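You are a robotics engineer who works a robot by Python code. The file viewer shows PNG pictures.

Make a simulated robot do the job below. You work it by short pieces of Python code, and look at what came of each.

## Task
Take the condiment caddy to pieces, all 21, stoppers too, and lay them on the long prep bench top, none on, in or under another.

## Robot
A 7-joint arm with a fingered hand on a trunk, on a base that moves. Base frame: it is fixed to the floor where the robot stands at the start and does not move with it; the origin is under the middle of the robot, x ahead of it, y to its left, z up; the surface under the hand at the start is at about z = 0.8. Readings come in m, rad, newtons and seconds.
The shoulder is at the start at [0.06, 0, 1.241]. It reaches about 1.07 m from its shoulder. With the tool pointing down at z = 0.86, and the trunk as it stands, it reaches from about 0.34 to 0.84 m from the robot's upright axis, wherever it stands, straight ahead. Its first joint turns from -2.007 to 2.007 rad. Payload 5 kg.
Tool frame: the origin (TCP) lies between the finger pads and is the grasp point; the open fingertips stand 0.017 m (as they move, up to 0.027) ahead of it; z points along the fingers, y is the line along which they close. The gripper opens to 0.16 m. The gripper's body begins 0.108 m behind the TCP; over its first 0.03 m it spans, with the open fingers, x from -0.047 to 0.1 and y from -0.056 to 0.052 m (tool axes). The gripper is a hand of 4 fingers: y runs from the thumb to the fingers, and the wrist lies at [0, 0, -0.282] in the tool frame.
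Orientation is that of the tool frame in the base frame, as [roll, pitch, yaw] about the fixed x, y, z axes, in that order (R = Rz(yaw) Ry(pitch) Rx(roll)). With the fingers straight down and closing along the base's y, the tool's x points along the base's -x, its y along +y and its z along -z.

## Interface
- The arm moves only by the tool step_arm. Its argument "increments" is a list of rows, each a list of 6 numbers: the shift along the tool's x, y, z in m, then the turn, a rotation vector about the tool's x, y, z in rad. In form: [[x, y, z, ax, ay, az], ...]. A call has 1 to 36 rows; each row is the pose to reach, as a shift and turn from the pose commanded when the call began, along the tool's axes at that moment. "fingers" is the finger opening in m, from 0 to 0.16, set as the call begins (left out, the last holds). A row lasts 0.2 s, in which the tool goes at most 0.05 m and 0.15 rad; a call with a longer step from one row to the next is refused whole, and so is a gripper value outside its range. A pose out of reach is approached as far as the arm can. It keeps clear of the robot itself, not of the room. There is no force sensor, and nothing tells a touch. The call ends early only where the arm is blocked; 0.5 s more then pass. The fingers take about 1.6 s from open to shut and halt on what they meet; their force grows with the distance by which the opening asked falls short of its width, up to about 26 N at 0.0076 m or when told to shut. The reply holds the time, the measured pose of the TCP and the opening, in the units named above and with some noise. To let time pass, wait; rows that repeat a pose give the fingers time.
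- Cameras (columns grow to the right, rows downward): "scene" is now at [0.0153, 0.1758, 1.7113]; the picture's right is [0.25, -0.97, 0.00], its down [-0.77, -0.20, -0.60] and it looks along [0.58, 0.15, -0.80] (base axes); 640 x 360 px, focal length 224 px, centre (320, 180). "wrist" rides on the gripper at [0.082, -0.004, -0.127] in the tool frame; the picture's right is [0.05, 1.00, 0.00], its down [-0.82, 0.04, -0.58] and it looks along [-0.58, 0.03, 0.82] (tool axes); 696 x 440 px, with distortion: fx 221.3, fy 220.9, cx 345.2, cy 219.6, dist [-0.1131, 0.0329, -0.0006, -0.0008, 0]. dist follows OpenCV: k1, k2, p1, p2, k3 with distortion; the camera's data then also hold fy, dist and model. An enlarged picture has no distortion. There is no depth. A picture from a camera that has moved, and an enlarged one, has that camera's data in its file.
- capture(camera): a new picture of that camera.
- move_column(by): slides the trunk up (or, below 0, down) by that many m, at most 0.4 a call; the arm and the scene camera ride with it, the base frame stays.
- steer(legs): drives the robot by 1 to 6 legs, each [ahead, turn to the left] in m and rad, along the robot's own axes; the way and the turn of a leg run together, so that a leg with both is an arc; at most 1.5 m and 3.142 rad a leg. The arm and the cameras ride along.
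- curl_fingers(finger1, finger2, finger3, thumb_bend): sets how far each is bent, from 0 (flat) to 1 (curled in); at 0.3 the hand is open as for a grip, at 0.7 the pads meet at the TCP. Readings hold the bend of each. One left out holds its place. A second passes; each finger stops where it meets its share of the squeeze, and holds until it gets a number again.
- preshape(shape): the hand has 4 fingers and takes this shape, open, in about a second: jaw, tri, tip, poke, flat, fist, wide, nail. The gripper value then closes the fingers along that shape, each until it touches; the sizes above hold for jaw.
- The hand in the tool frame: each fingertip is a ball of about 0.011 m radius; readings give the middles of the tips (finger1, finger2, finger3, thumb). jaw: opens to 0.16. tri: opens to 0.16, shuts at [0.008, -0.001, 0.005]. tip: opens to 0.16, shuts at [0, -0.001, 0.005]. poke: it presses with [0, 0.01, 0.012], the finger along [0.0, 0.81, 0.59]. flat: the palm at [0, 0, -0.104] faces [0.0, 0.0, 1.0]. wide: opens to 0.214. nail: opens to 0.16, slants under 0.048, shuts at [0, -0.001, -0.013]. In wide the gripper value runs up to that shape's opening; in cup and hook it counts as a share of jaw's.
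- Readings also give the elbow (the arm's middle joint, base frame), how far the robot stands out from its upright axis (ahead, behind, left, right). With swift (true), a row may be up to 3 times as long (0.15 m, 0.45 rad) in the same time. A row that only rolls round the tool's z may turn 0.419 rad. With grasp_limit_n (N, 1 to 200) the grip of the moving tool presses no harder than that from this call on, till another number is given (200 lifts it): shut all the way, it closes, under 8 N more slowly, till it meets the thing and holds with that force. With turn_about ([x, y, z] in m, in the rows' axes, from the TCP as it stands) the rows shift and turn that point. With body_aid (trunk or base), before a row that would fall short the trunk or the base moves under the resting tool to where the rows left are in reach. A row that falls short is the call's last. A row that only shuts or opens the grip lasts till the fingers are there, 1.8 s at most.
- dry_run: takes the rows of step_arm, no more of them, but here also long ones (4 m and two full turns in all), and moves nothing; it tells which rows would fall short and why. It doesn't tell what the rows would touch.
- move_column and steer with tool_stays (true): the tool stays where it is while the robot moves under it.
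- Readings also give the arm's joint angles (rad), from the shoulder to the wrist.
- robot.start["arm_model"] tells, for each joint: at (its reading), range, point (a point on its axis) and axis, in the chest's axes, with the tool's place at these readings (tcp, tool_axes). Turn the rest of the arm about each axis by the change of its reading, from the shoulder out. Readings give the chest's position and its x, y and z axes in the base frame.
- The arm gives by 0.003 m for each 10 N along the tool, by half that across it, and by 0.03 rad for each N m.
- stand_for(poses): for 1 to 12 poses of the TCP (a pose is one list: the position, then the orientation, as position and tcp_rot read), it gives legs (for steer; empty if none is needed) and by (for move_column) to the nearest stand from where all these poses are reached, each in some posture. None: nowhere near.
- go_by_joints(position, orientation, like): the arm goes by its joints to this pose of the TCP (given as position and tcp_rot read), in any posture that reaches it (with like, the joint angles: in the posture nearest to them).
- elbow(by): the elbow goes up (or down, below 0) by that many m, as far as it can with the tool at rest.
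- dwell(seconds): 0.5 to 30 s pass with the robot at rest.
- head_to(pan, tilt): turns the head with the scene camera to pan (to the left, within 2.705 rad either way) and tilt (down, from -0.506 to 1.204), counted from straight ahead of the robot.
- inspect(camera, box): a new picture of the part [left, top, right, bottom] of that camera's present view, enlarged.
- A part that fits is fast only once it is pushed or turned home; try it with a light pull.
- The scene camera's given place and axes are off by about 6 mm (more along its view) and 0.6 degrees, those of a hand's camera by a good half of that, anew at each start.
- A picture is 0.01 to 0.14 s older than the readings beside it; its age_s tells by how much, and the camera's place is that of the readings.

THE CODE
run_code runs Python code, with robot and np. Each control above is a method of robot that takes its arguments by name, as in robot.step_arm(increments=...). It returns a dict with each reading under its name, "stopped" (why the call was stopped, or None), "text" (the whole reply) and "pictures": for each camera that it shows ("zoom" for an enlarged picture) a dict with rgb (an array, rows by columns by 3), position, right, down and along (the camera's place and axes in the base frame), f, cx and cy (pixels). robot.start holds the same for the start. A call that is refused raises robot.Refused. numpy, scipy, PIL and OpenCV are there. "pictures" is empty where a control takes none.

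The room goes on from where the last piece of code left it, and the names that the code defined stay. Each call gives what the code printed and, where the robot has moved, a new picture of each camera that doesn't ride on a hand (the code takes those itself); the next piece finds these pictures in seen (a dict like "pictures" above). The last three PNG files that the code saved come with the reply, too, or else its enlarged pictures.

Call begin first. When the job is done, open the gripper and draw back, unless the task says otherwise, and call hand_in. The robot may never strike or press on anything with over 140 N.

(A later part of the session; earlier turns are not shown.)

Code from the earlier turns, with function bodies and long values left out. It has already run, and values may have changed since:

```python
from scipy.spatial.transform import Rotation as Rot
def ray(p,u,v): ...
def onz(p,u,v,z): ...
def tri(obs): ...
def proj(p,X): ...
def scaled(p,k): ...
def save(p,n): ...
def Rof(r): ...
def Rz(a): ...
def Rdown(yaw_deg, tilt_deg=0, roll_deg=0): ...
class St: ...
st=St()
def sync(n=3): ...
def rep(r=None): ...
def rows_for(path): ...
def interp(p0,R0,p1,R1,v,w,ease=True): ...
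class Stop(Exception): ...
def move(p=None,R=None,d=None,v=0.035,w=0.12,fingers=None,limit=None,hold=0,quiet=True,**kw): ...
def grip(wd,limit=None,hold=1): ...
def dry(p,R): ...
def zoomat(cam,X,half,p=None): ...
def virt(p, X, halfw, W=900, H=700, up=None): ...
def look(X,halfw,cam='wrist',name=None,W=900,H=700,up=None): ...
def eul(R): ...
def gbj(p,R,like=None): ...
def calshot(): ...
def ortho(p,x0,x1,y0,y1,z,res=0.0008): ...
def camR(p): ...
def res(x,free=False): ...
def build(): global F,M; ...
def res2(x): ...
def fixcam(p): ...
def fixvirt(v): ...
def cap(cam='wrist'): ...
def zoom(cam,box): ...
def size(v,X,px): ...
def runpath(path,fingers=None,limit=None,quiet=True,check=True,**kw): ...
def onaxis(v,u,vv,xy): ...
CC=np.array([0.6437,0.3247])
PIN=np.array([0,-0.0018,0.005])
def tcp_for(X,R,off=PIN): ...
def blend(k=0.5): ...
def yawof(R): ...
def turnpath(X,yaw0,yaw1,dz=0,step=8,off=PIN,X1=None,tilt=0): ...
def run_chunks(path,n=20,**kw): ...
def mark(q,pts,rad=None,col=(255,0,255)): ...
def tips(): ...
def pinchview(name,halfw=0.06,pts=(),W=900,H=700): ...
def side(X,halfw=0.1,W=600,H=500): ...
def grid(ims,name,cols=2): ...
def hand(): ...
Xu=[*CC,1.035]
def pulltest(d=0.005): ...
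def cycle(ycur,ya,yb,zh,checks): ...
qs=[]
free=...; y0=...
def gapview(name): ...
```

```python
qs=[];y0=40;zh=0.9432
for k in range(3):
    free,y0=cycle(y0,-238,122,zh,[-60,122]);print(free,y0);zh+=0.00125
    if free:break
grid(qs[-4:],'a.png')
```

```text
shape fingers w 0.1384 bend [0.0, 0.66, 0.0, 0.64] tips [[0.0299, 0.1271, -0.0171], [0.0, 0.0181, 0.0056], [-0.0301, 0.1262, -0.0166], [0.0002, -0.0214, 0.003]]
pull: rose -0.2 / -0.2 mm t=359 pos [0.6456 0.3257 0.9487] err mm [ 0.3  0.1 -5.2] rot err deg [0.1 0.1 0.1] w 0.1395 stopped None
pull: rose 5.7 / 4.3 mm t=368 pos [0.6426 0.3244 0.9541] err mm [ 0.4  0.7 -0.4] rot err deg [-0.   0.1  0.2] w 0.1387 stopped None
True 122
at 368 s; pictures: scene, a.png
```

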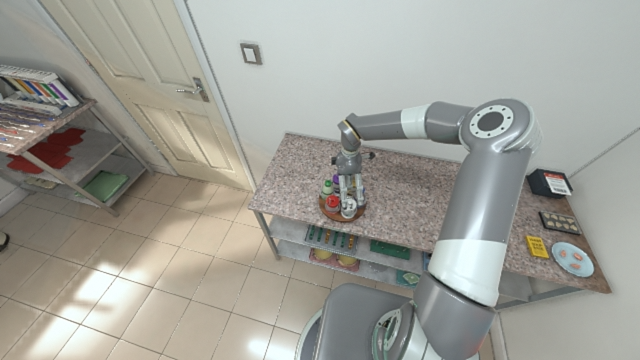

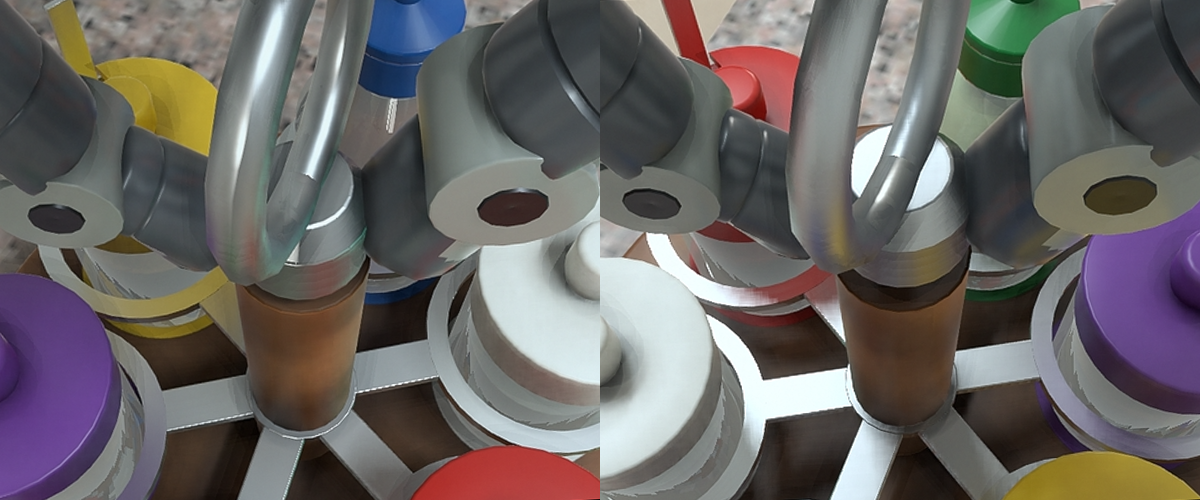

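```python
def B(u,w,z=None):
    xy=np.array([0.428,0.722])+u*np.array([0.174,-0.985])+w*np.array([0.985,0.174])
    return xy if z is None else np.array([*xy,z])
def UW(X):
    d=np.array(X[:2])-[0.428,0.722];return np.array([d@[0.174,-0.985],d@[0.985,0.174]])
move(d=[0,0,0.02],v=0.004);move(d=[0,0,0.04],v=0.012,hold=1)
Xh=st.p+st.R@PIN
run_chunks(turnpath(Xh,122,10,step=6));blend(0.4);hand()
qa=pinchview(None,0.06,W=600,H=500)
grid([qa,side(st.p,0.10)],'a.png')
print(B(0.36,0.34),dry(tcp_for(B(0.36,0.34,0.812),st.R),st.R))
```

```text
shape fingers w 0.1387 bend [0.0, 0.67, 0.0, 0.65] tips [[0.0299, 0.1271, -0.0171], [-0.0002, 0.0184, 0.0066], [-0.0301, 0.1262, -0.0166], [0.0003, -0.0223, 0.0039]]
[0.8255 0.4266] would fall short: row 1 (row 1: the arm is stretched; short by 0.011 m and 0.0 rad; the last pose is in reach with the trunk moved by -0.05 m; with body_aid the robot looks for a place from which the rows are in reach)
fingertips at the last pose, as now bent (base frame): [[0.773, 0.549, 0.833], [0.822, 0.446, 0.81], [0.832, 0.558, 0.832], [0.829, 0.406, 0.812]]
at 376 s; pictures: scene, a.png
```

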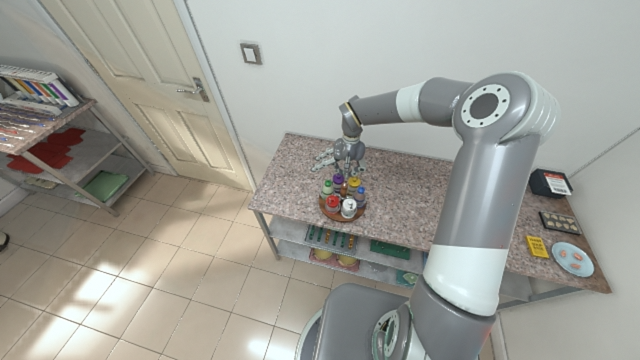

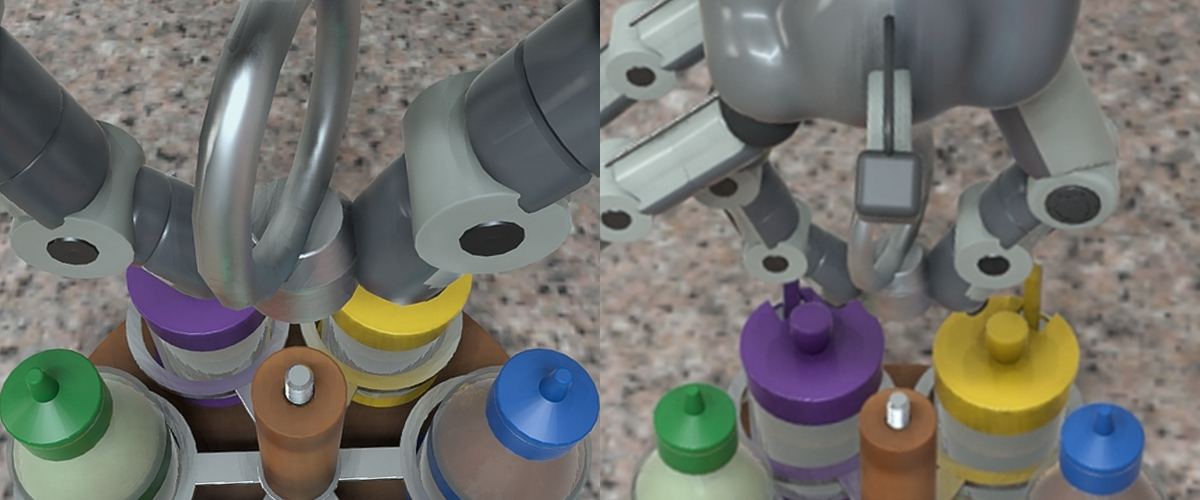

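```python
st.r=robot.move_column(by=-0.07,tool_stays=True);rep();blend(0.7)
def goto(X,R=None,off=PIN,**kw):
    R=st.R if R is None else R
    return move(tcp_for(X,R,off),R,**kw)
R=Rdown(10)
goto(B(0.55,0.36,1.01),R,v=0.025)
goto(B(0.55,0.36,0.84),R,v=0.02);blend(0.5)
goto(B(0.55,0.36,0.820),R,v=0.008);blend(0.3);rep();hand();print(st.r['joint angles'])
qa=pinchview(None,0.06,W=600,H=500)
grid([qa,side(st.p,0.10)],'a.png')
```

```text
t=378 pos [0.6452 0.3273 1.0124] err mm [ 0.8  0.5 -1.7] rot err deg [ 0.  -0.   0.1] w 0.1387 stopped None
t=386 pos [0.8784 0.2443 0.824 ] err mm [ 0.3 -0.3 -0.7] rot err deg [ 0.1  0.1 -0.2] w 0.1387 stopped None
shape fingers w 0.1387 bend [0.0, 0.67, 0.0, 0.65] tips [[0.0299, 0.1271, -0.0171], [-0.0002, 0.0184, 0.0066], [-0.0301, 0.1262, -0.0166], [0.0003, -0.0223, 0.0039]]
[0.082, 1.346, 0.581, 0.733, -1.014, 1.4, -1.641]
at 386 s; pictures: scene, a.png
```

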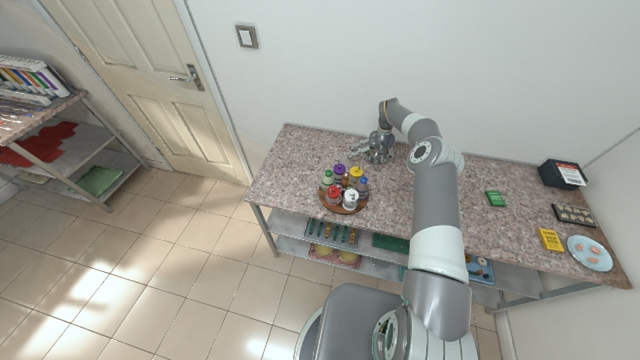

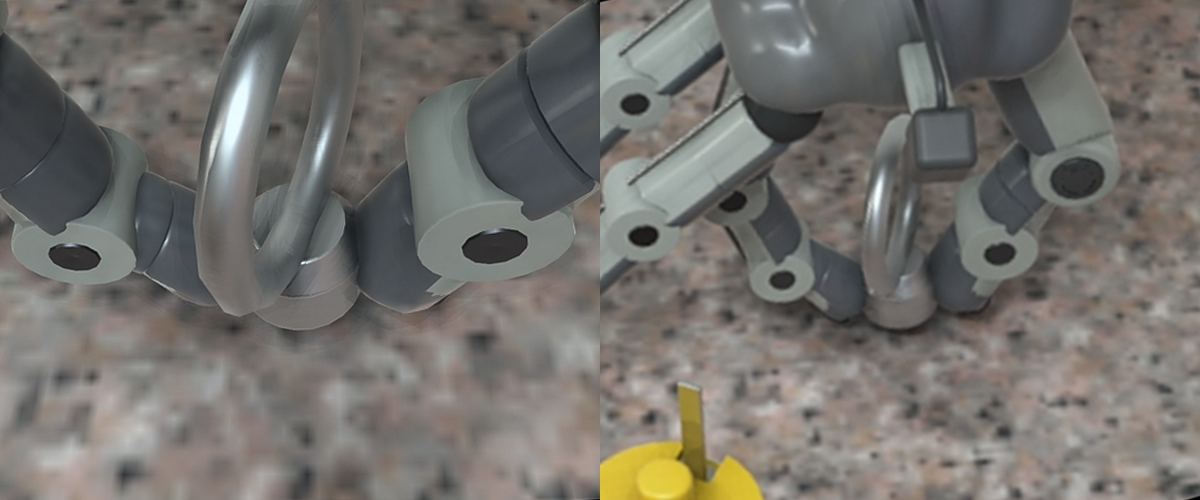

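```python
def zread():
    st.r=robot.dwell(seconds=0.5);c=cap()
    return st.r['position'][2],c['position'][2]
print(st.p[2],zread())
for i in range(6):
    move(d=[0,0,-0.0015]);a,b=zread();print(round(st.p[2],4),a,round(b,4),'diff',round(a-st.p[2],4),round(b-st.p[2],4),st.r['fingertips'][1],st.r['fingertips'][3])
qa=pinchview(None,0.06,W=600,H=500)
grid([qa,side(st.p,0.10)],'a.png')
```

```text
0.8247 (0.8241, np.float64(0.9494783079035174))
0.8232 0.8237 0.947 diff 0.0005 0.1238 [-0.0002, 0.0184, 0.0066] [0.0003, -0.0223, 0.0039]
0.8217 0.8231 0.9477 diff 0.0014 0.126 [-0.0002, 0.0184, 0.0066] [0.0003, -0.0223, 0.0039]
0.8202 0.8208 0.9476 diff 0.0006 0.1274 [-0.0002, 0.0184, 0.0066] [0.0003, -0.0223, 0.0039]
0.8187 0.8188 0.9441 diff 0.0001 0.1254 [-0.0002, 0.0184, 0.0066] [0.0003, -0.0223, 0.0039]
0.8172 0.8183 0.9432 diff 0.0011 0.126 [-0.0002, 0.0184, 0.0066] [0.0006, -0.022, 0.0036]
0.8157 0.8182 0.943 diff 0.0025 0.1273 [-0.0002, 0.0184, 0.0066] [0.0006, -0.022, 0.0036]
at 393 s; pictures: scene, a.png
```

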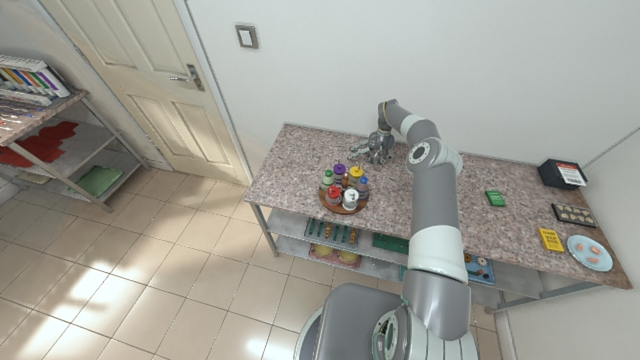

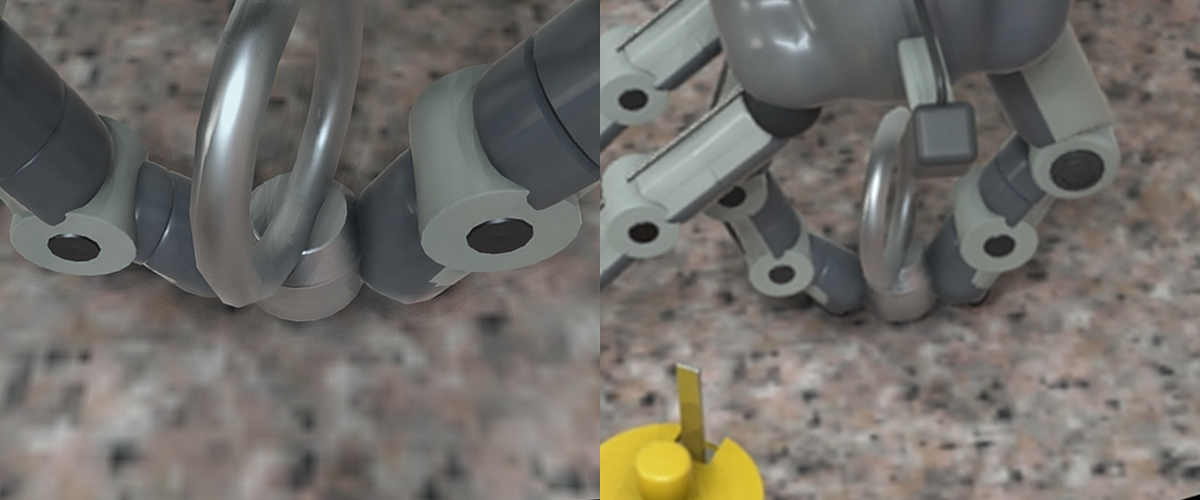

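```python
move(d=[0,0,0.0032])
grip(0.028,hold=4);hand();grip(0.046,hold=3)
qa=pinchview(None,0.06,W=600,H=500)
move(d=[0,0,0.03],v=0.01);move(d=[0,0,0.13],v=0.03,hold=1)
grid([qa,side(B(0.55,0.36,0.83),0.10)],'a.png')
```

```text
shape tip w 0.0278 bend [0.01, 0.64, 0.01, 0.63] tips [[0.0297, 0.1254, -0.0159], [-0.0007, 0.0238, 0.0064], [-0.0299, 0.1252, -0.0146], [-0.0003, -0.0261, 0.0042]]
at 399 s; pictures: scene, a.png
```

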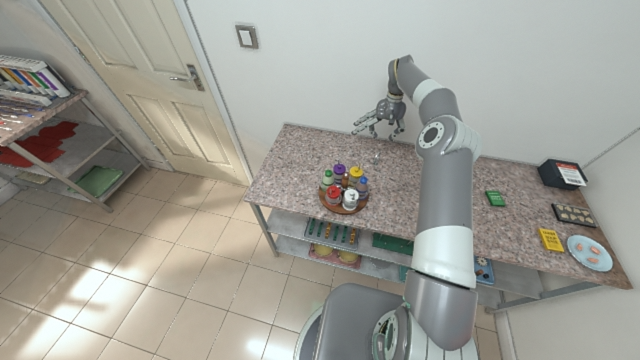

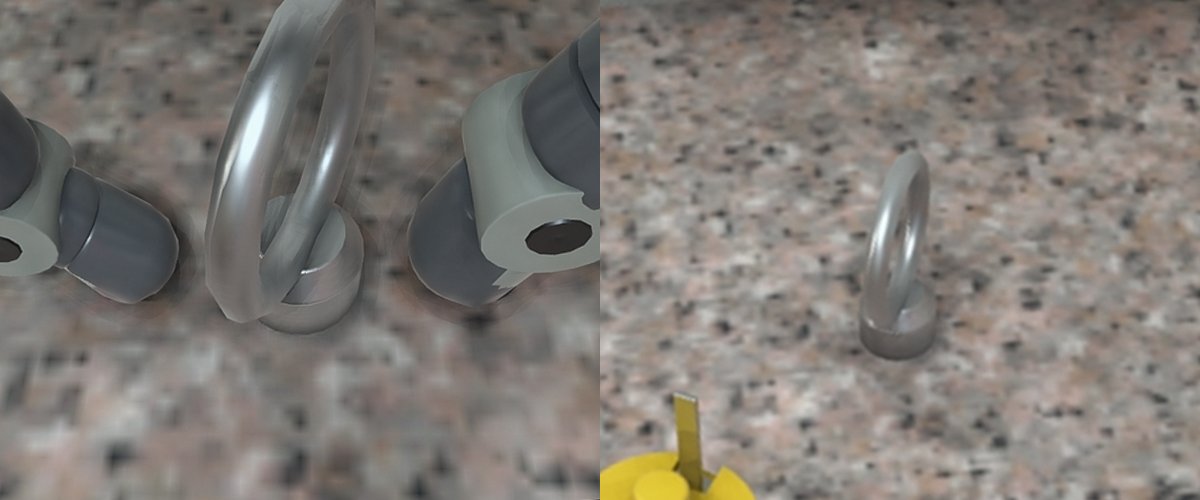

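```python
def turn_to(X,yaw,tilt=0,step=8):
    # go to pinch point X with continuous yaw tracked in st.yaw
    X0=st.p+st.R@PIN;X=np.array(X,float);y0=st.yaw;t0=st.tilt
    n=int(max(2,np.ceil(abs(yaw-y0)/step),np.ceil(abs(tilt-t0)/6),np.ceil(np.linalg.norm(X-X0)/st.v),np.ceil(np.hypot(yaw-y0,tilt-t0)/step)))
    wts=np.array([0.35,0.7]+[1.0]*(n-2)+[0.7,0.35]);s=np.cumsum(wts)/wts.sum()
    path=[]
    for t in s:
        R=Rdown(y0+(yaw-y0)*t,t0+(tilt-t0)*t);path.append((tcp_for(X0+(X-X0)*t,R),R))
    run_chunks(path,n=20);st.yaw=yaw;st.tilt=tilt
st.yaw=10;st.tilt=0;st.v=0.03
turn_to([*CC,0.98],-50);blend(0.5)
qa=look([*CC,0.93],0.05,W=600,H=500);qa=mark(qa,[[*CC,0.931],[*CC,0.941]])
goto([*CC,0.921],v=0.015);blend(0.3)
qb=pinchview(None,0.08,W=600,H=500)
grip(0.0,limit=10,hold=3);hand();rep()
qc=pinchview(None,0.08,W=600,H=500)
grid([qa,qb,qc,side([*CC,0.89],0.14)],'a.png')
```

```text
shape tip w 0.0217 bend [0.21, 0.66, 0.21, 0.64] tips [[0.0294, 0.1024, 0.0013], [0.0005, 0.0195, 0.0056], [-0.0295, 0.1028, 0.0009], [-0.0005, -0.0248, 0.0042]]
t=407 pos [0.6476 0.3253 0.9262] err mm [ 1.7 -0.5  0.1] rot err deg [-0.1 -0.1  0. ] w 0.0217 stopped None
at 407 s; pictures: scene, a.png
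```

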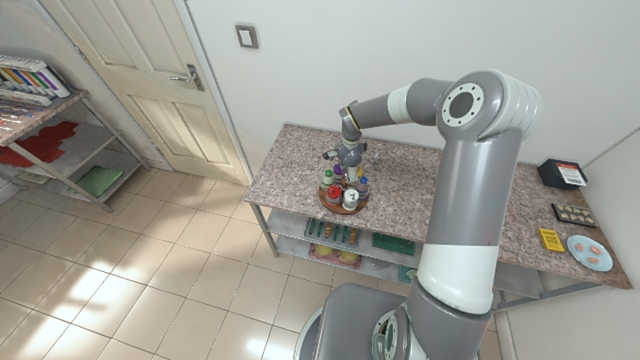

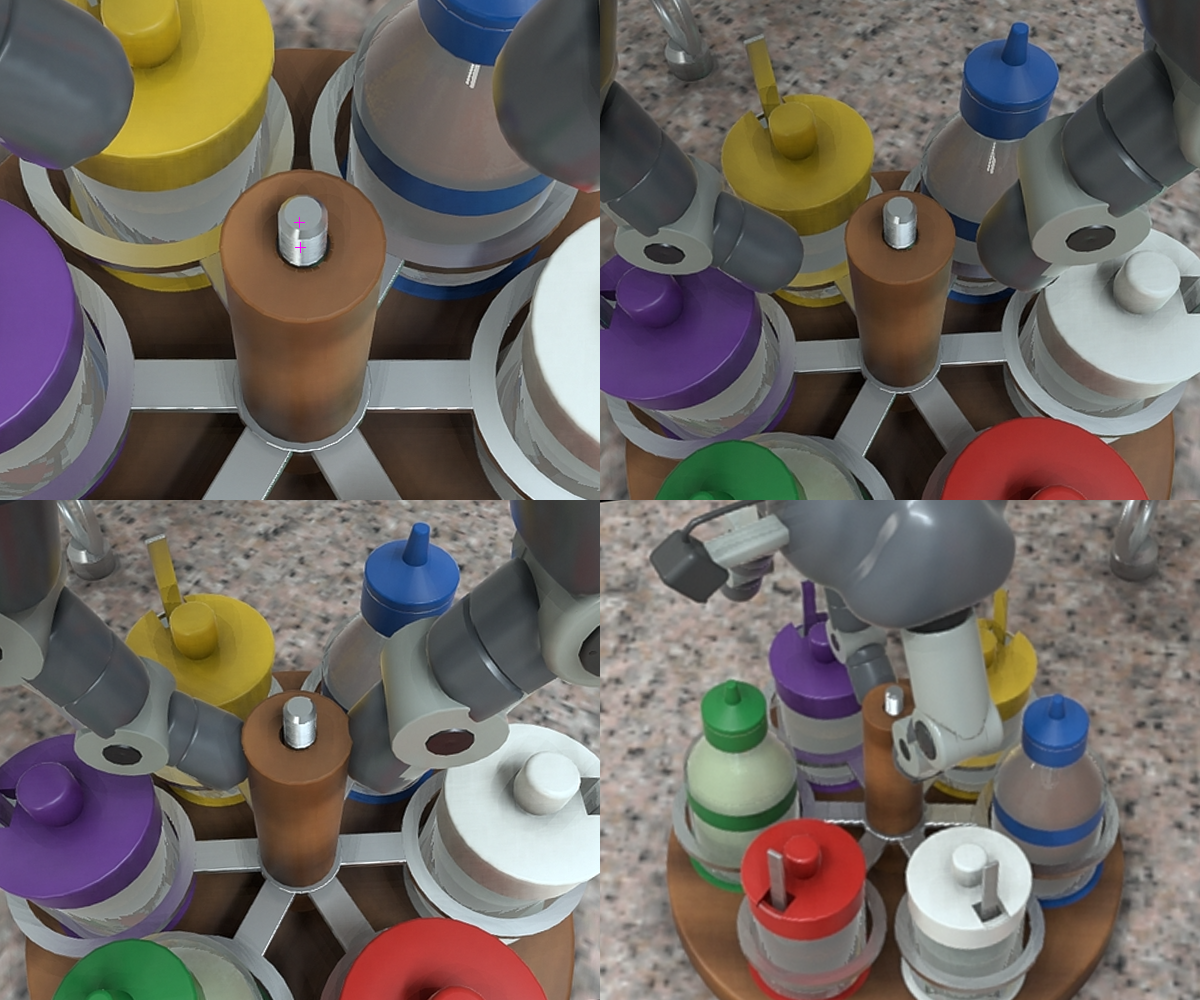

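```python
move(d=[0,0,0.02],v=0.004,hold=1,quiet=False)
qa=pinchview(None,0.08,W=600,H=500);sa=side([*CC,0.89],0.14)
if abs(st.r['position'][2]-st.p[2])<0.003:
    move(d=[0,0,0.06],v=0.008,hold=1,quiet=False)
    move(d=[0,0,0.04],v=0.006,hold=1,quiet=False)
hand()
qb=pinchview(None,0.08,W=600,H=500)
grid([qa,qb,sa,side([*CC,0.94],0.16)],'a.png')
```

```text
t=409 pos [0.6466 0.3256 0.9466] err mm [ 0.7 -0.2  0.5] rot err deg [-0.1 -0.1  0. ] w 0.0216 stopped None
t=411 pos [0.645  0.3258 1.0072] err mm [-0.9  0.   1.1] rot err deg [-0.1 -0.1  0. ] w 0.0215 stopped None
t=413 pos [0.6466 0.3265 1.046 ] err mm [ 0.7  0.7 -0.1] rot err deg [0. 0. 0.] w 0.0215 stopped None
shape tip w 0.0215 bend [0.27, 0.66, 0.27, 0.64] tips [[0.0295, 0.0941, 0.0056], [0.0005, 0.0195, 0.0056], [-0.0304, 0.0945, 0.0041], [-0.0005, -0.0248, 0.0042]]
at 413 s; pictures: scene, a.png
```

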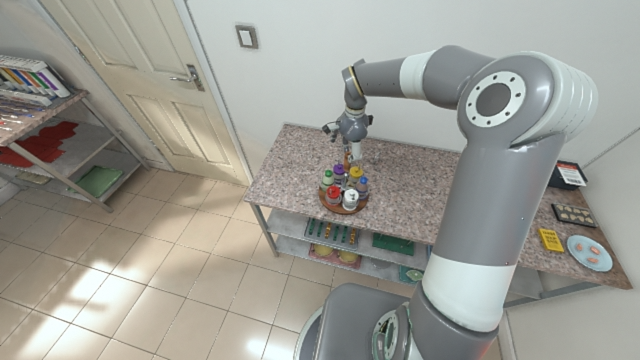

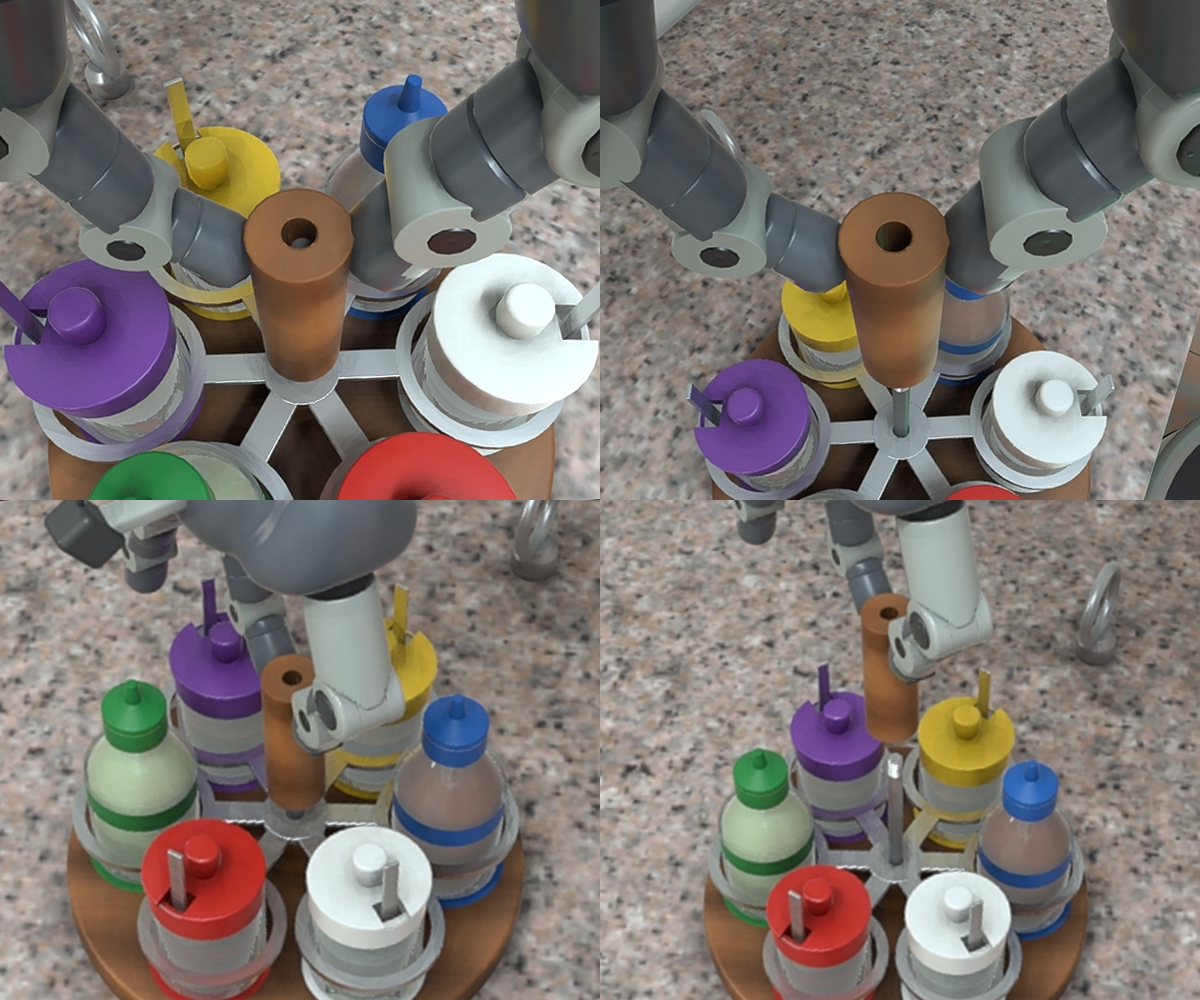

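```python
def pin(): return st.p+st.R@PIN
def lower(xy,zc,press=0.001):
    goto([*xy,zc+0.025],v=0.02);blend(0.5)
    goto([*xy,zc+0.005],v=0.007);blend(0.3)
    goto([*xy,zc-press],v=0.002,hold=1);rep()
def release(w1,w2,up=0.12):
    grip(w1,limit=200,hold=3);grip(w2,hold=2)
    move(d=[0,0,0.02],v=0.008);move(d=[0,0,up-0.02],v=0.03,hold=1)
xy=B(0.65,0.36)
turn_to([*B(0.62,0.25),1.04],-70);turn_to([*xy,0.97],-80)
lower(xy,0.874)
qa=pinchview(None,0.08,W=600,H=500);sa=side([*xy,0.85],0.1)
grid([qa,sa],'a.png')
```

```text
t=422 pos [0.8986 0.1457 0.8789] err mm [1.1 1.  0.9] rot err deg [-0.1  0.   0. ] w 0.0215 stopped None
at 423 s; pictures: scene, a.png
```

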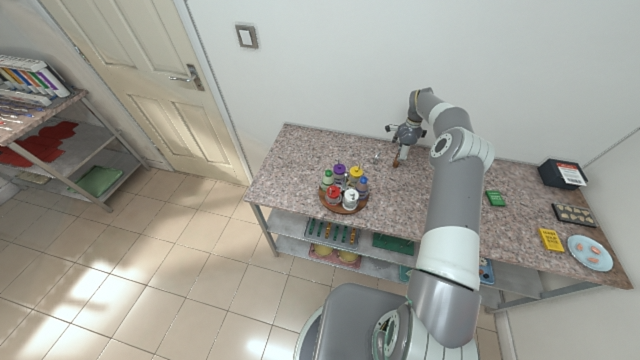

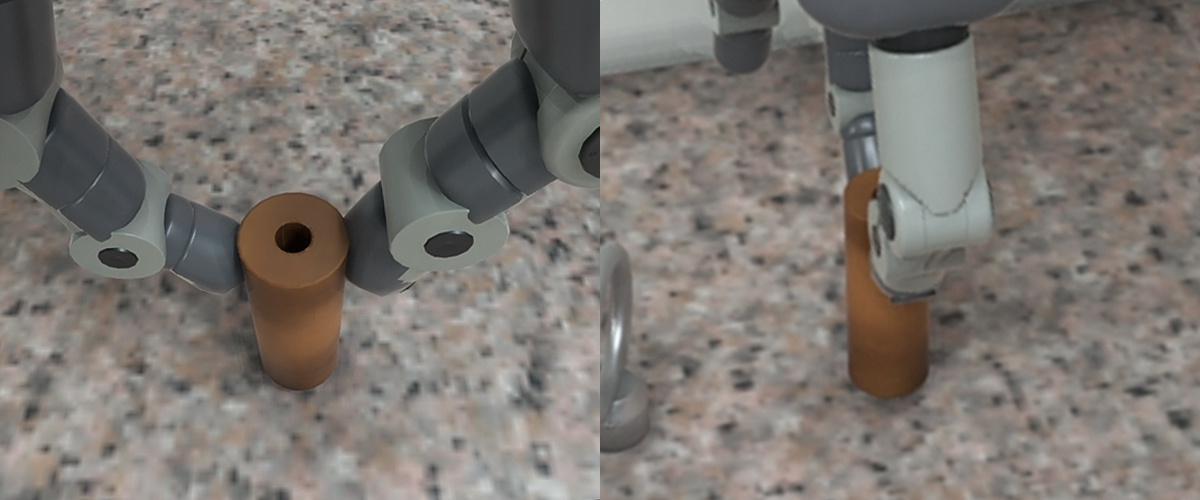

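```python
move(d=[0,0,-0.001])
release(0.030,0.048)
sa=side([*xy,0.85],0.1)
BL=np.array([0.6558,0.2530]);GR=np.array([0.6322,0.3972])
turn_to([*BL,0.99],-171);grip(0.048);blend(0.5)
qa=mark(look([*BL,0.93],0.05,W=600,H=500),[[*BL,0.9424],[*BL,0.927]])
goto([*BL,0.9205],v=0.015);blend(0.3);rep()
qb=pinchview(None,0.08,W=600,H=500)
grid([sa,qa,qb,side([*BL,0.90],0.1)],'a.png')
```

```text
t=435 pos [0.6547 0.2531 0.9271] err mm [-1.   1.3  1.1] rot err deg [-0.   0.1  0.1] w 0.0455 stopped None
at 435 s; pictures: scene, a.png
```

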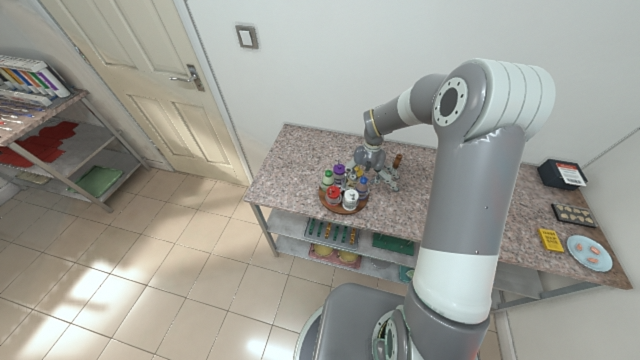

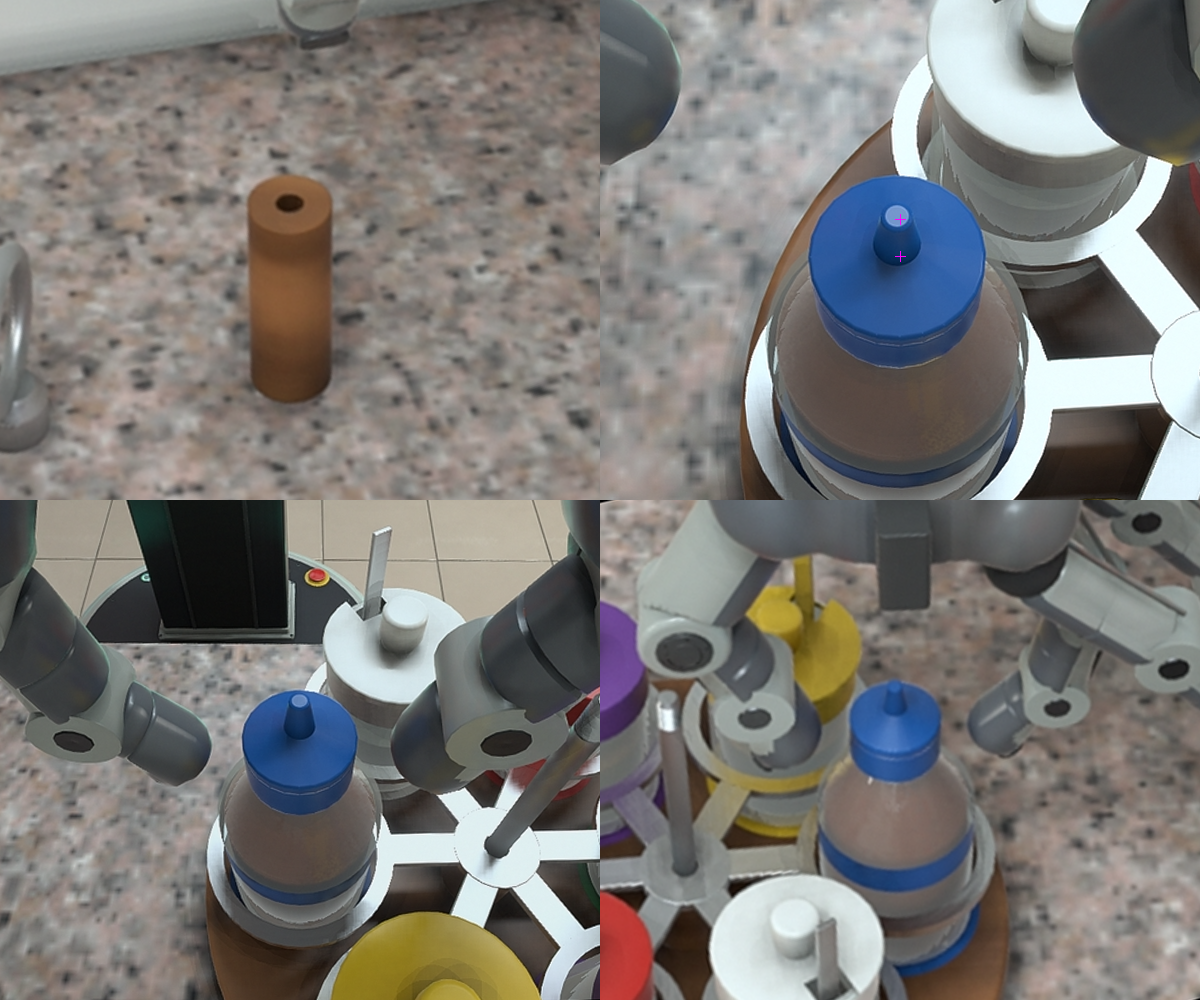

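```python
grip(0.0,limit=10,hold=3);hand();rep()
qa=look([*BL,0.89],0.07,W=600,H=500);sa=side([*BL,0.88],0.08)
move(d=[0,0,0.008],v=0.002,hold=2,quiet=False)
qb=look([*BL,0.89],0.07,W=600,H=500);sb=side([*BL,0.88],0.08)
grid([qa,qb,sa,sb],'a.png')
```

```text
shape tip w 0.0261 bend [0.24, 0.64, 0.22, 0.63] tips [[0.0297, 0.0984, 0.0022], [0.0008, 0.0232, 0.0066], [-0.0298, 0.1007, 0.0015], [0.0007, -0.0249, 0.0046]]
t=437 pos [0.6549 0.2532 0.9258] err mm [-0.8  1.4 -0.2] rot err deg [-0.2  0.   0.1] w 0.0261 stopped None
t=439 pos [0.6555 0.252  0.9343] err mm [-0.2  0.2  0.3] rot err deg [-0.   0.1  0.1] w 0.026 stopped None
at 439 s; pictures: scene, a.png
```

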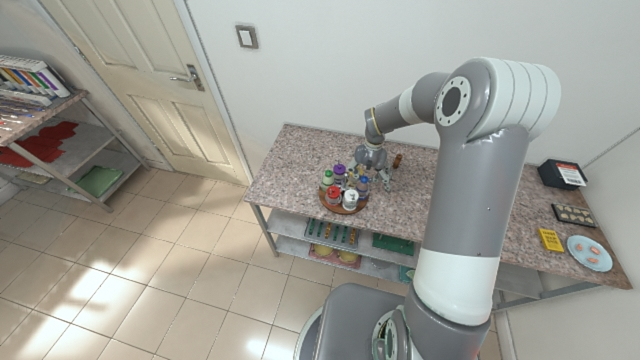

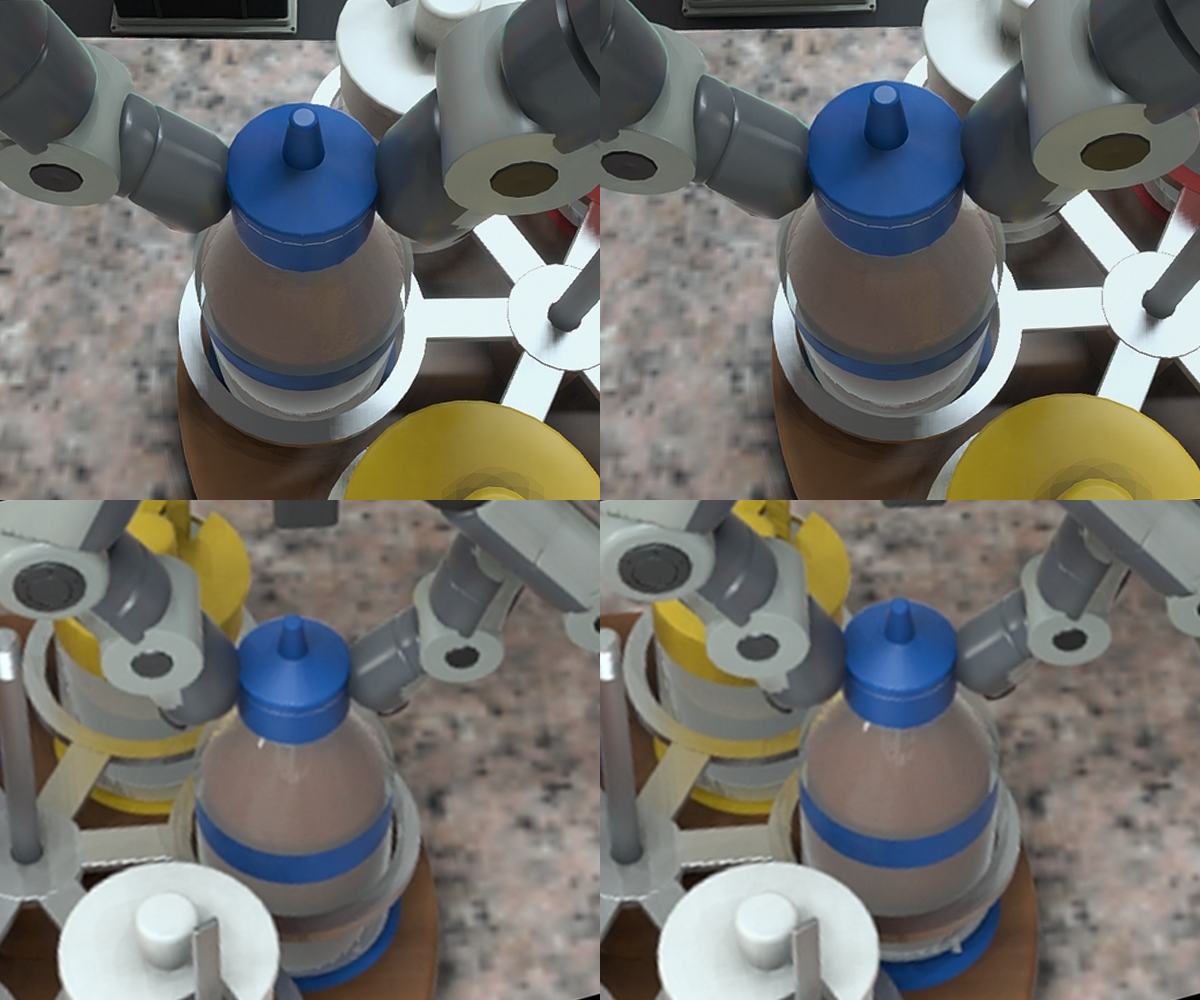

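```python
move(d=[0,0,-0.008],v=0.002,hold=2,quiet=False)
grip(0.04,limit=200,hold=3)
goto([*BL,0.97],v=0.015);blend(0.4)
va=look([*BL,0.925],0.03,W=600,H=500)
grip(0.02,hold=2)
goto([*BL,0.9405],v=0.008);blend(0.3)
vb=pinchview(None,0.04,W=600,H=500,pts=[[*BL,0.9424]])
grid([mark(va,[[*BL,0.9424]]),vb],'a.png');rep()
```

```text
t=441 pos [0.6557 0.2518 0.9275] err mm [0.  0.  1.5] rot err deg [-0.   0.1  0.1] w 0.026 stopped None
t=448 pos [0.657  0.2508 0.9476] err mm [ 0.6 -0.3  1.5] rot err deg [-0. -0. -0.] w 0.0197 stopped None
at 448 s; pictures: scene, a.png
```

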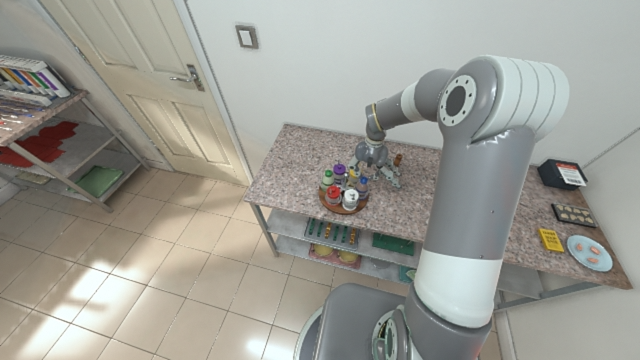

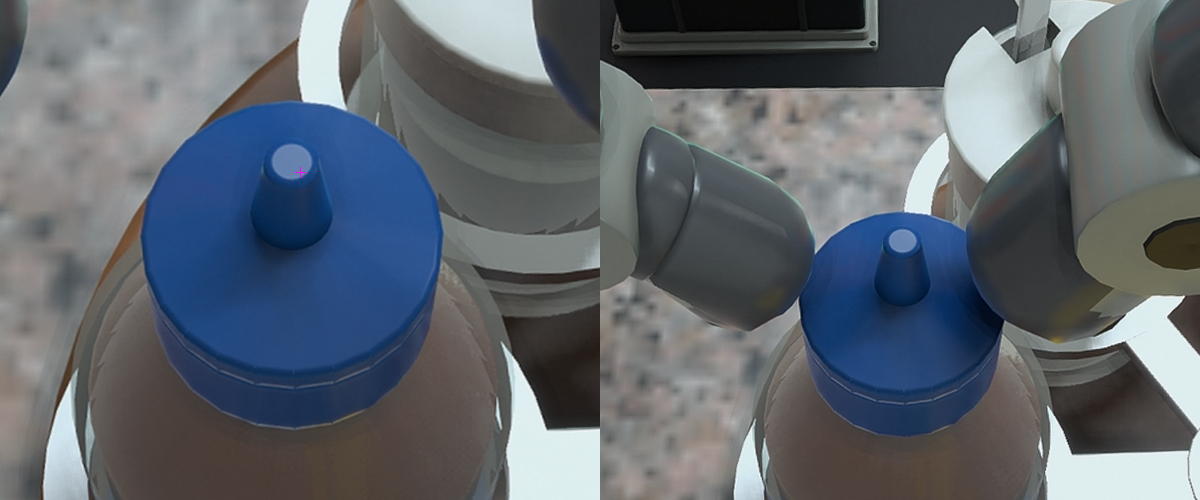

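```python
move(d=[0,0,-0.0025],v=0.002)
grip(0.0,limit=6,hold=5);hand();rep()
qa=look([*BL,0.915],0.04,W=600,H=500);sa=side([*BL,0.88],0.08)
move(d=[0,0,0.006],v=0.0015,hold=2,quiet=False);hand()
qb=look([*BL,0.915],0.04,W=600,H=500);sb=side([*BL,0.88],0.08)
grid([qa,qb,sa,sb],'a.png')
```

```text
shape tip w 0.0064 bend [0.2, 0.67, 0.24, 0.69] tips [[0.0304, 0.1012, 0.0019], [-0.0002, 0.0148, 0.006], [-0.0304, 0.0971, 0.0043], [0.0001, -0.016, 0.0047]]
t=451 pos [0.6553 0.2515 0.9433] err mm [-1.1  0.4 -0.3] rot err deg [-0.1 -0.  -0. ] w 0.0064 stopped None
t=453 pos [0.6546 0.2509 0.9481] err mm [-1.8 -0.2 -1.5] rot err deg [-0.1 -0.  -0. ] w 0.0029 stopped None
shape tip w 0.0029 bend [0.22, 0.7, 0.25, 0.69] tips [[0.0297, 0.1002, 0.0034], [-0.0007, 0.0112, 0.0058], [-0.0299, 0.0979, 0.0044], [-0.0005, -0.0127, 0.0045]]
at 453 s; pictures: scene, a.png
```

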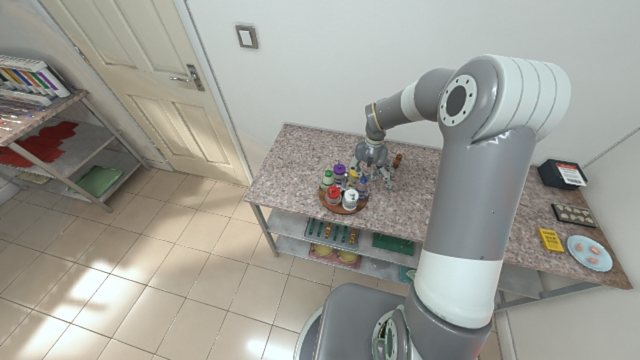

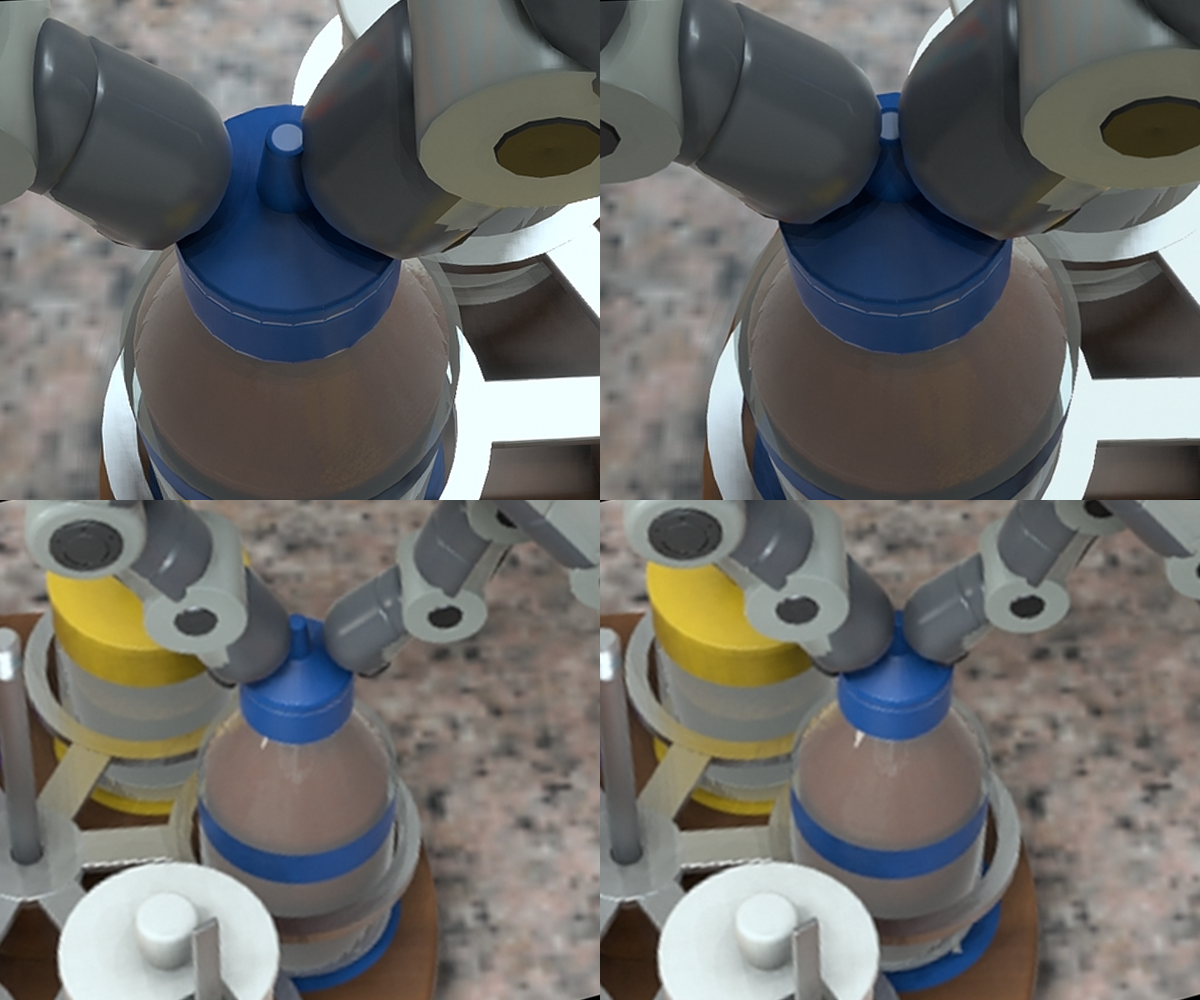

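```python
move(d=[0,0,-0.005],v=0.0015,hold=2)
grip(0.044,limit=200,hold=3)
goto([*BL,0.96],v=0.01);blend(0.4)
va=look([*BL,0.925],0.03,W=600,H=500);save(mark(va,[[*BL,0.9424],[*BL,0.927]]),'b.png')
goto([*BL,0.9195],v=0.012);blend(0.3)
grip(0.0,limit=200,hold=3);st.r=robot.curl_fingers(finger1=0,finger3=0);hand()
move(d=[0,0,-0.005],v=0.002,hold=2,quiet=False)
def toolview(off,halfw,W=600,H=500):
    st.r=robot.dwell(seconds=0.5);Rm=Rof(st.r)
    X=np.array(st.r['position'])+Rm@np.array(off)
    return look(X,halfw,W=W,H=H,up=-Rm[:,2])
qs=[toolview([0,-0.002,0.03],0.035)]
Xh=pin()
for y0,y1 in [(-171,-164),(-164,-140),(-140,-111)]:
    runpath(turnpath(Xh,y0,y1,step=3));qs.append(toolview([0,-0.002,0.03],0.035));rep()
st.yaw=-111
grid(qs,'a.png')
```

```text
shape fingers w 0.1446 bend [0.0, 0.67, 0.19, 0.61] tips [[0.0306, 0.1275, -0.0163], [-0.0001, 0.0168, 0.0064], [-0.0299, 0.1024, 0.002], [-0.0002, -0.0285, 0.0034]]
t=466 pos [0.6561 0.2522 0.9239] err mm [0.6 1.  4.2] rot err deg [ 0.  -0.   0.1] w 0.1444 stopped None
t=468 pos [0.6551 0.2502 0.9238] err mm [-0.6 -1.   4.1] rot err deg [-0.2 -0.1 -0.3] w 0.1443 stopped None
t=470 pos [0.658  0.2511 0.9228] err mm [ 1.6 -0.5  3.1] rot err deg [-0.1 -0.2 -0. ] w 0.1441 stopped None
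t=473 pos [0.6585 0.2511 0.9226] err mm [ 1.6 -1.2  2.9] rot err deg [-0.1 -0.4 -0.3] w 0.1438 stopped None
at 473 s; pictures: scene, b.png, a.png
```

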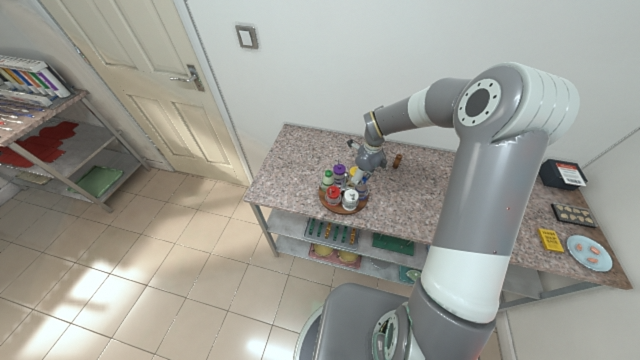

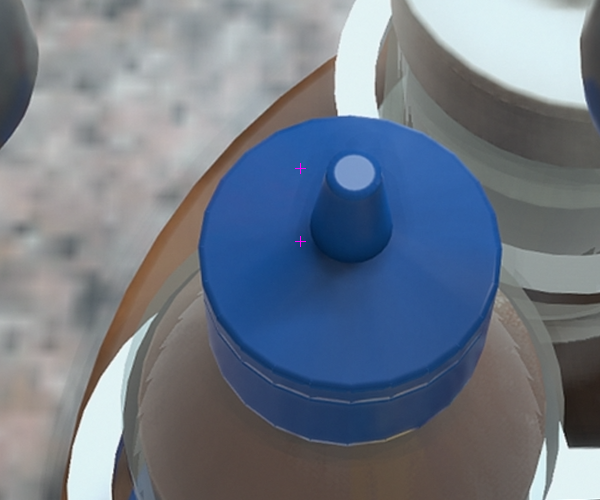

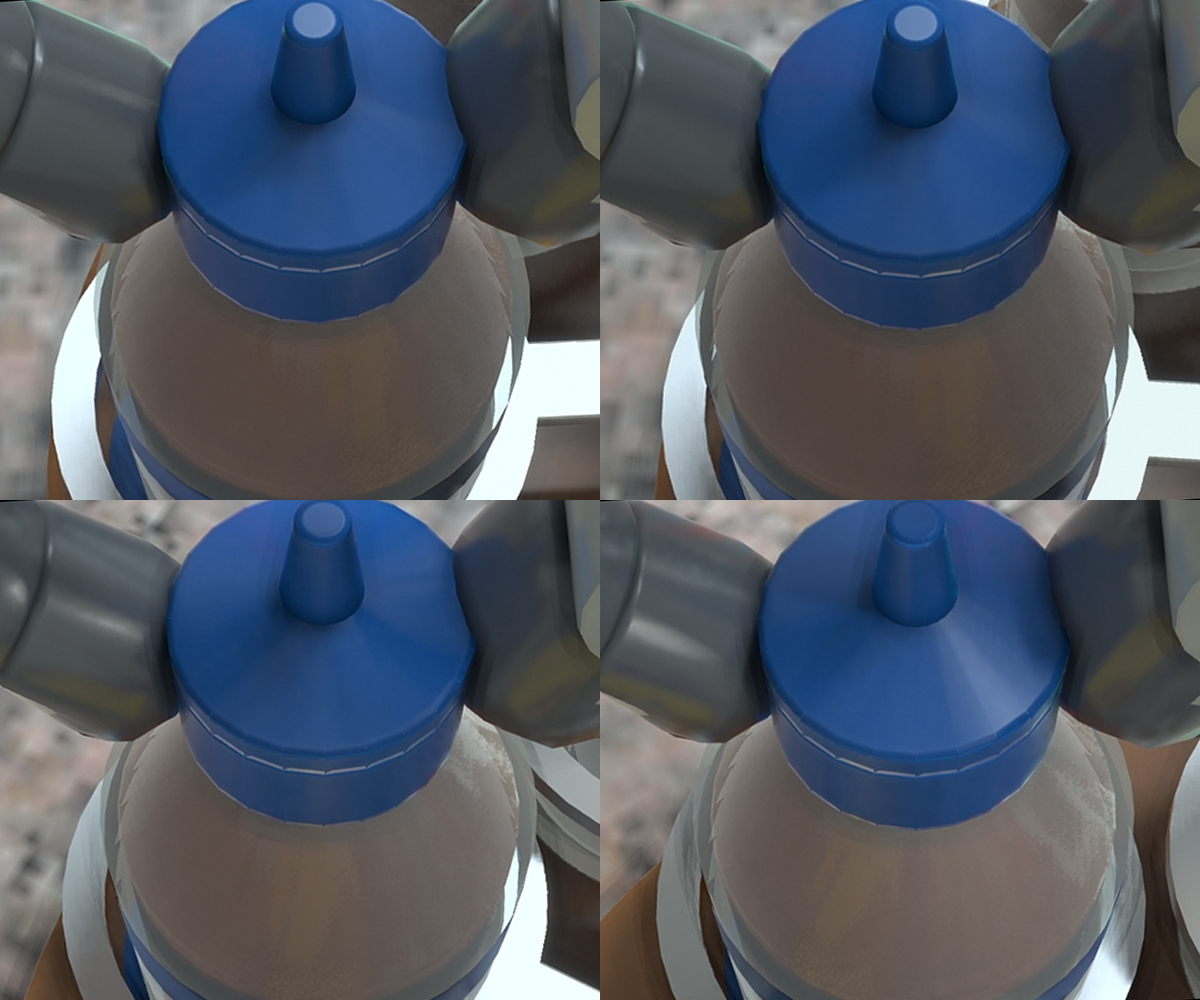

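```python
move(d=[0,0,0.005],v=0.002,hold=1)
runpath(turnpath(pin(),-111,-171,step=5));st.yaw=-171
st.r=robot.curl_fingers(finger1=0,finger3=0)
move(d=[0,0,0.003],v=0.002,hold=2,quiet=False);hand()
X0=pin();R0=st.R.copy()
def rollabout(X,R0,ang0,ang1,axis=(1,0,0),step=1.0,off=PIN,dz=0):
    n=int(max(1,np.ceil(abs(ang1-ang0)/step)));out=[]
    for i in range(1,n+1):
        R=R0@Rot.from_rotvec(np.radians(ang0+(ang1-ang0)*i/n)*np.array(axis,float)).as_matrix()
        out.append((tcp_for(np.array(X)+[0,0,dz*i/n],R,off),R))
    return out
# which way does the bottle's foot swing for a positive roll?
print((R0@Rot.from_rotvec([0.1,0,0]).as_matrix())[:,2])
ss=[side([*BL,0.88],0.09)];qs=[toolview([0,-0.002,0.03],0.06)]
a0=0
for a1 in (5,10):
    runpath(rollabout(X0,R0,a0,a1));a0=a1;qs.append(toolview([0,-0.002,0.03],0.06));rep();hand();ss.append(side([*BL,0.88],0.09))
grid(qs+ss,'a.png',3)
```

```text
t=479 pos [0.6533 0.251  0.9276] err mm [-2.2 -0.2 -0.1] rot err deg [-0.3  0.1 -0. ] w 0.1438 stopped None
shape fingers w 0.1438 bend [0.0, 0.67, 0.16, 0.61] tips [[0.0304, 0.1269, -0.0169], [0.0009, 0.0174, 0.0058], [-0.0304, 0.1064, -0.0009], [0.0, -0.0283, 0.0035]]
[-0.0156  0.0986 -0.995 ]
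t=481 pos [0.6556 0.2483 0.927 ] err mm [ 0.  -2.5 -0.5] rot err deg [-0.6 -0.  -0. ] w 0.1442 stopped None
shape fingers w 0.1442 bend [0.0, 0.67, 0.16, 0.61] tips [[0.0304, 0.1269, -0.0169], [0.0009, 0.0174, 0.0058], [-0.0304, 0.1064, -0.0009], [0.0, -0.0283, 0.0035]]
t=483 pos [0.6578 0.248  0.9263] err mm [ 2.2 -2.4 -1. ] rot err deg [-0.6 -0.1 -0.2] w 0.1452 stopped None
shape fingers w 0.1452 bend [0.0, 0.68, 0.16, 0.61] tips [[0.0304, 0.1269, -0.0169], [0.0002, 0.0165, 0.005], [-0.0301, 0.1076, -0.001], [-0.0002, -0.0292, 0.0038]]
at 483 s; pictures: scene, a.png
```

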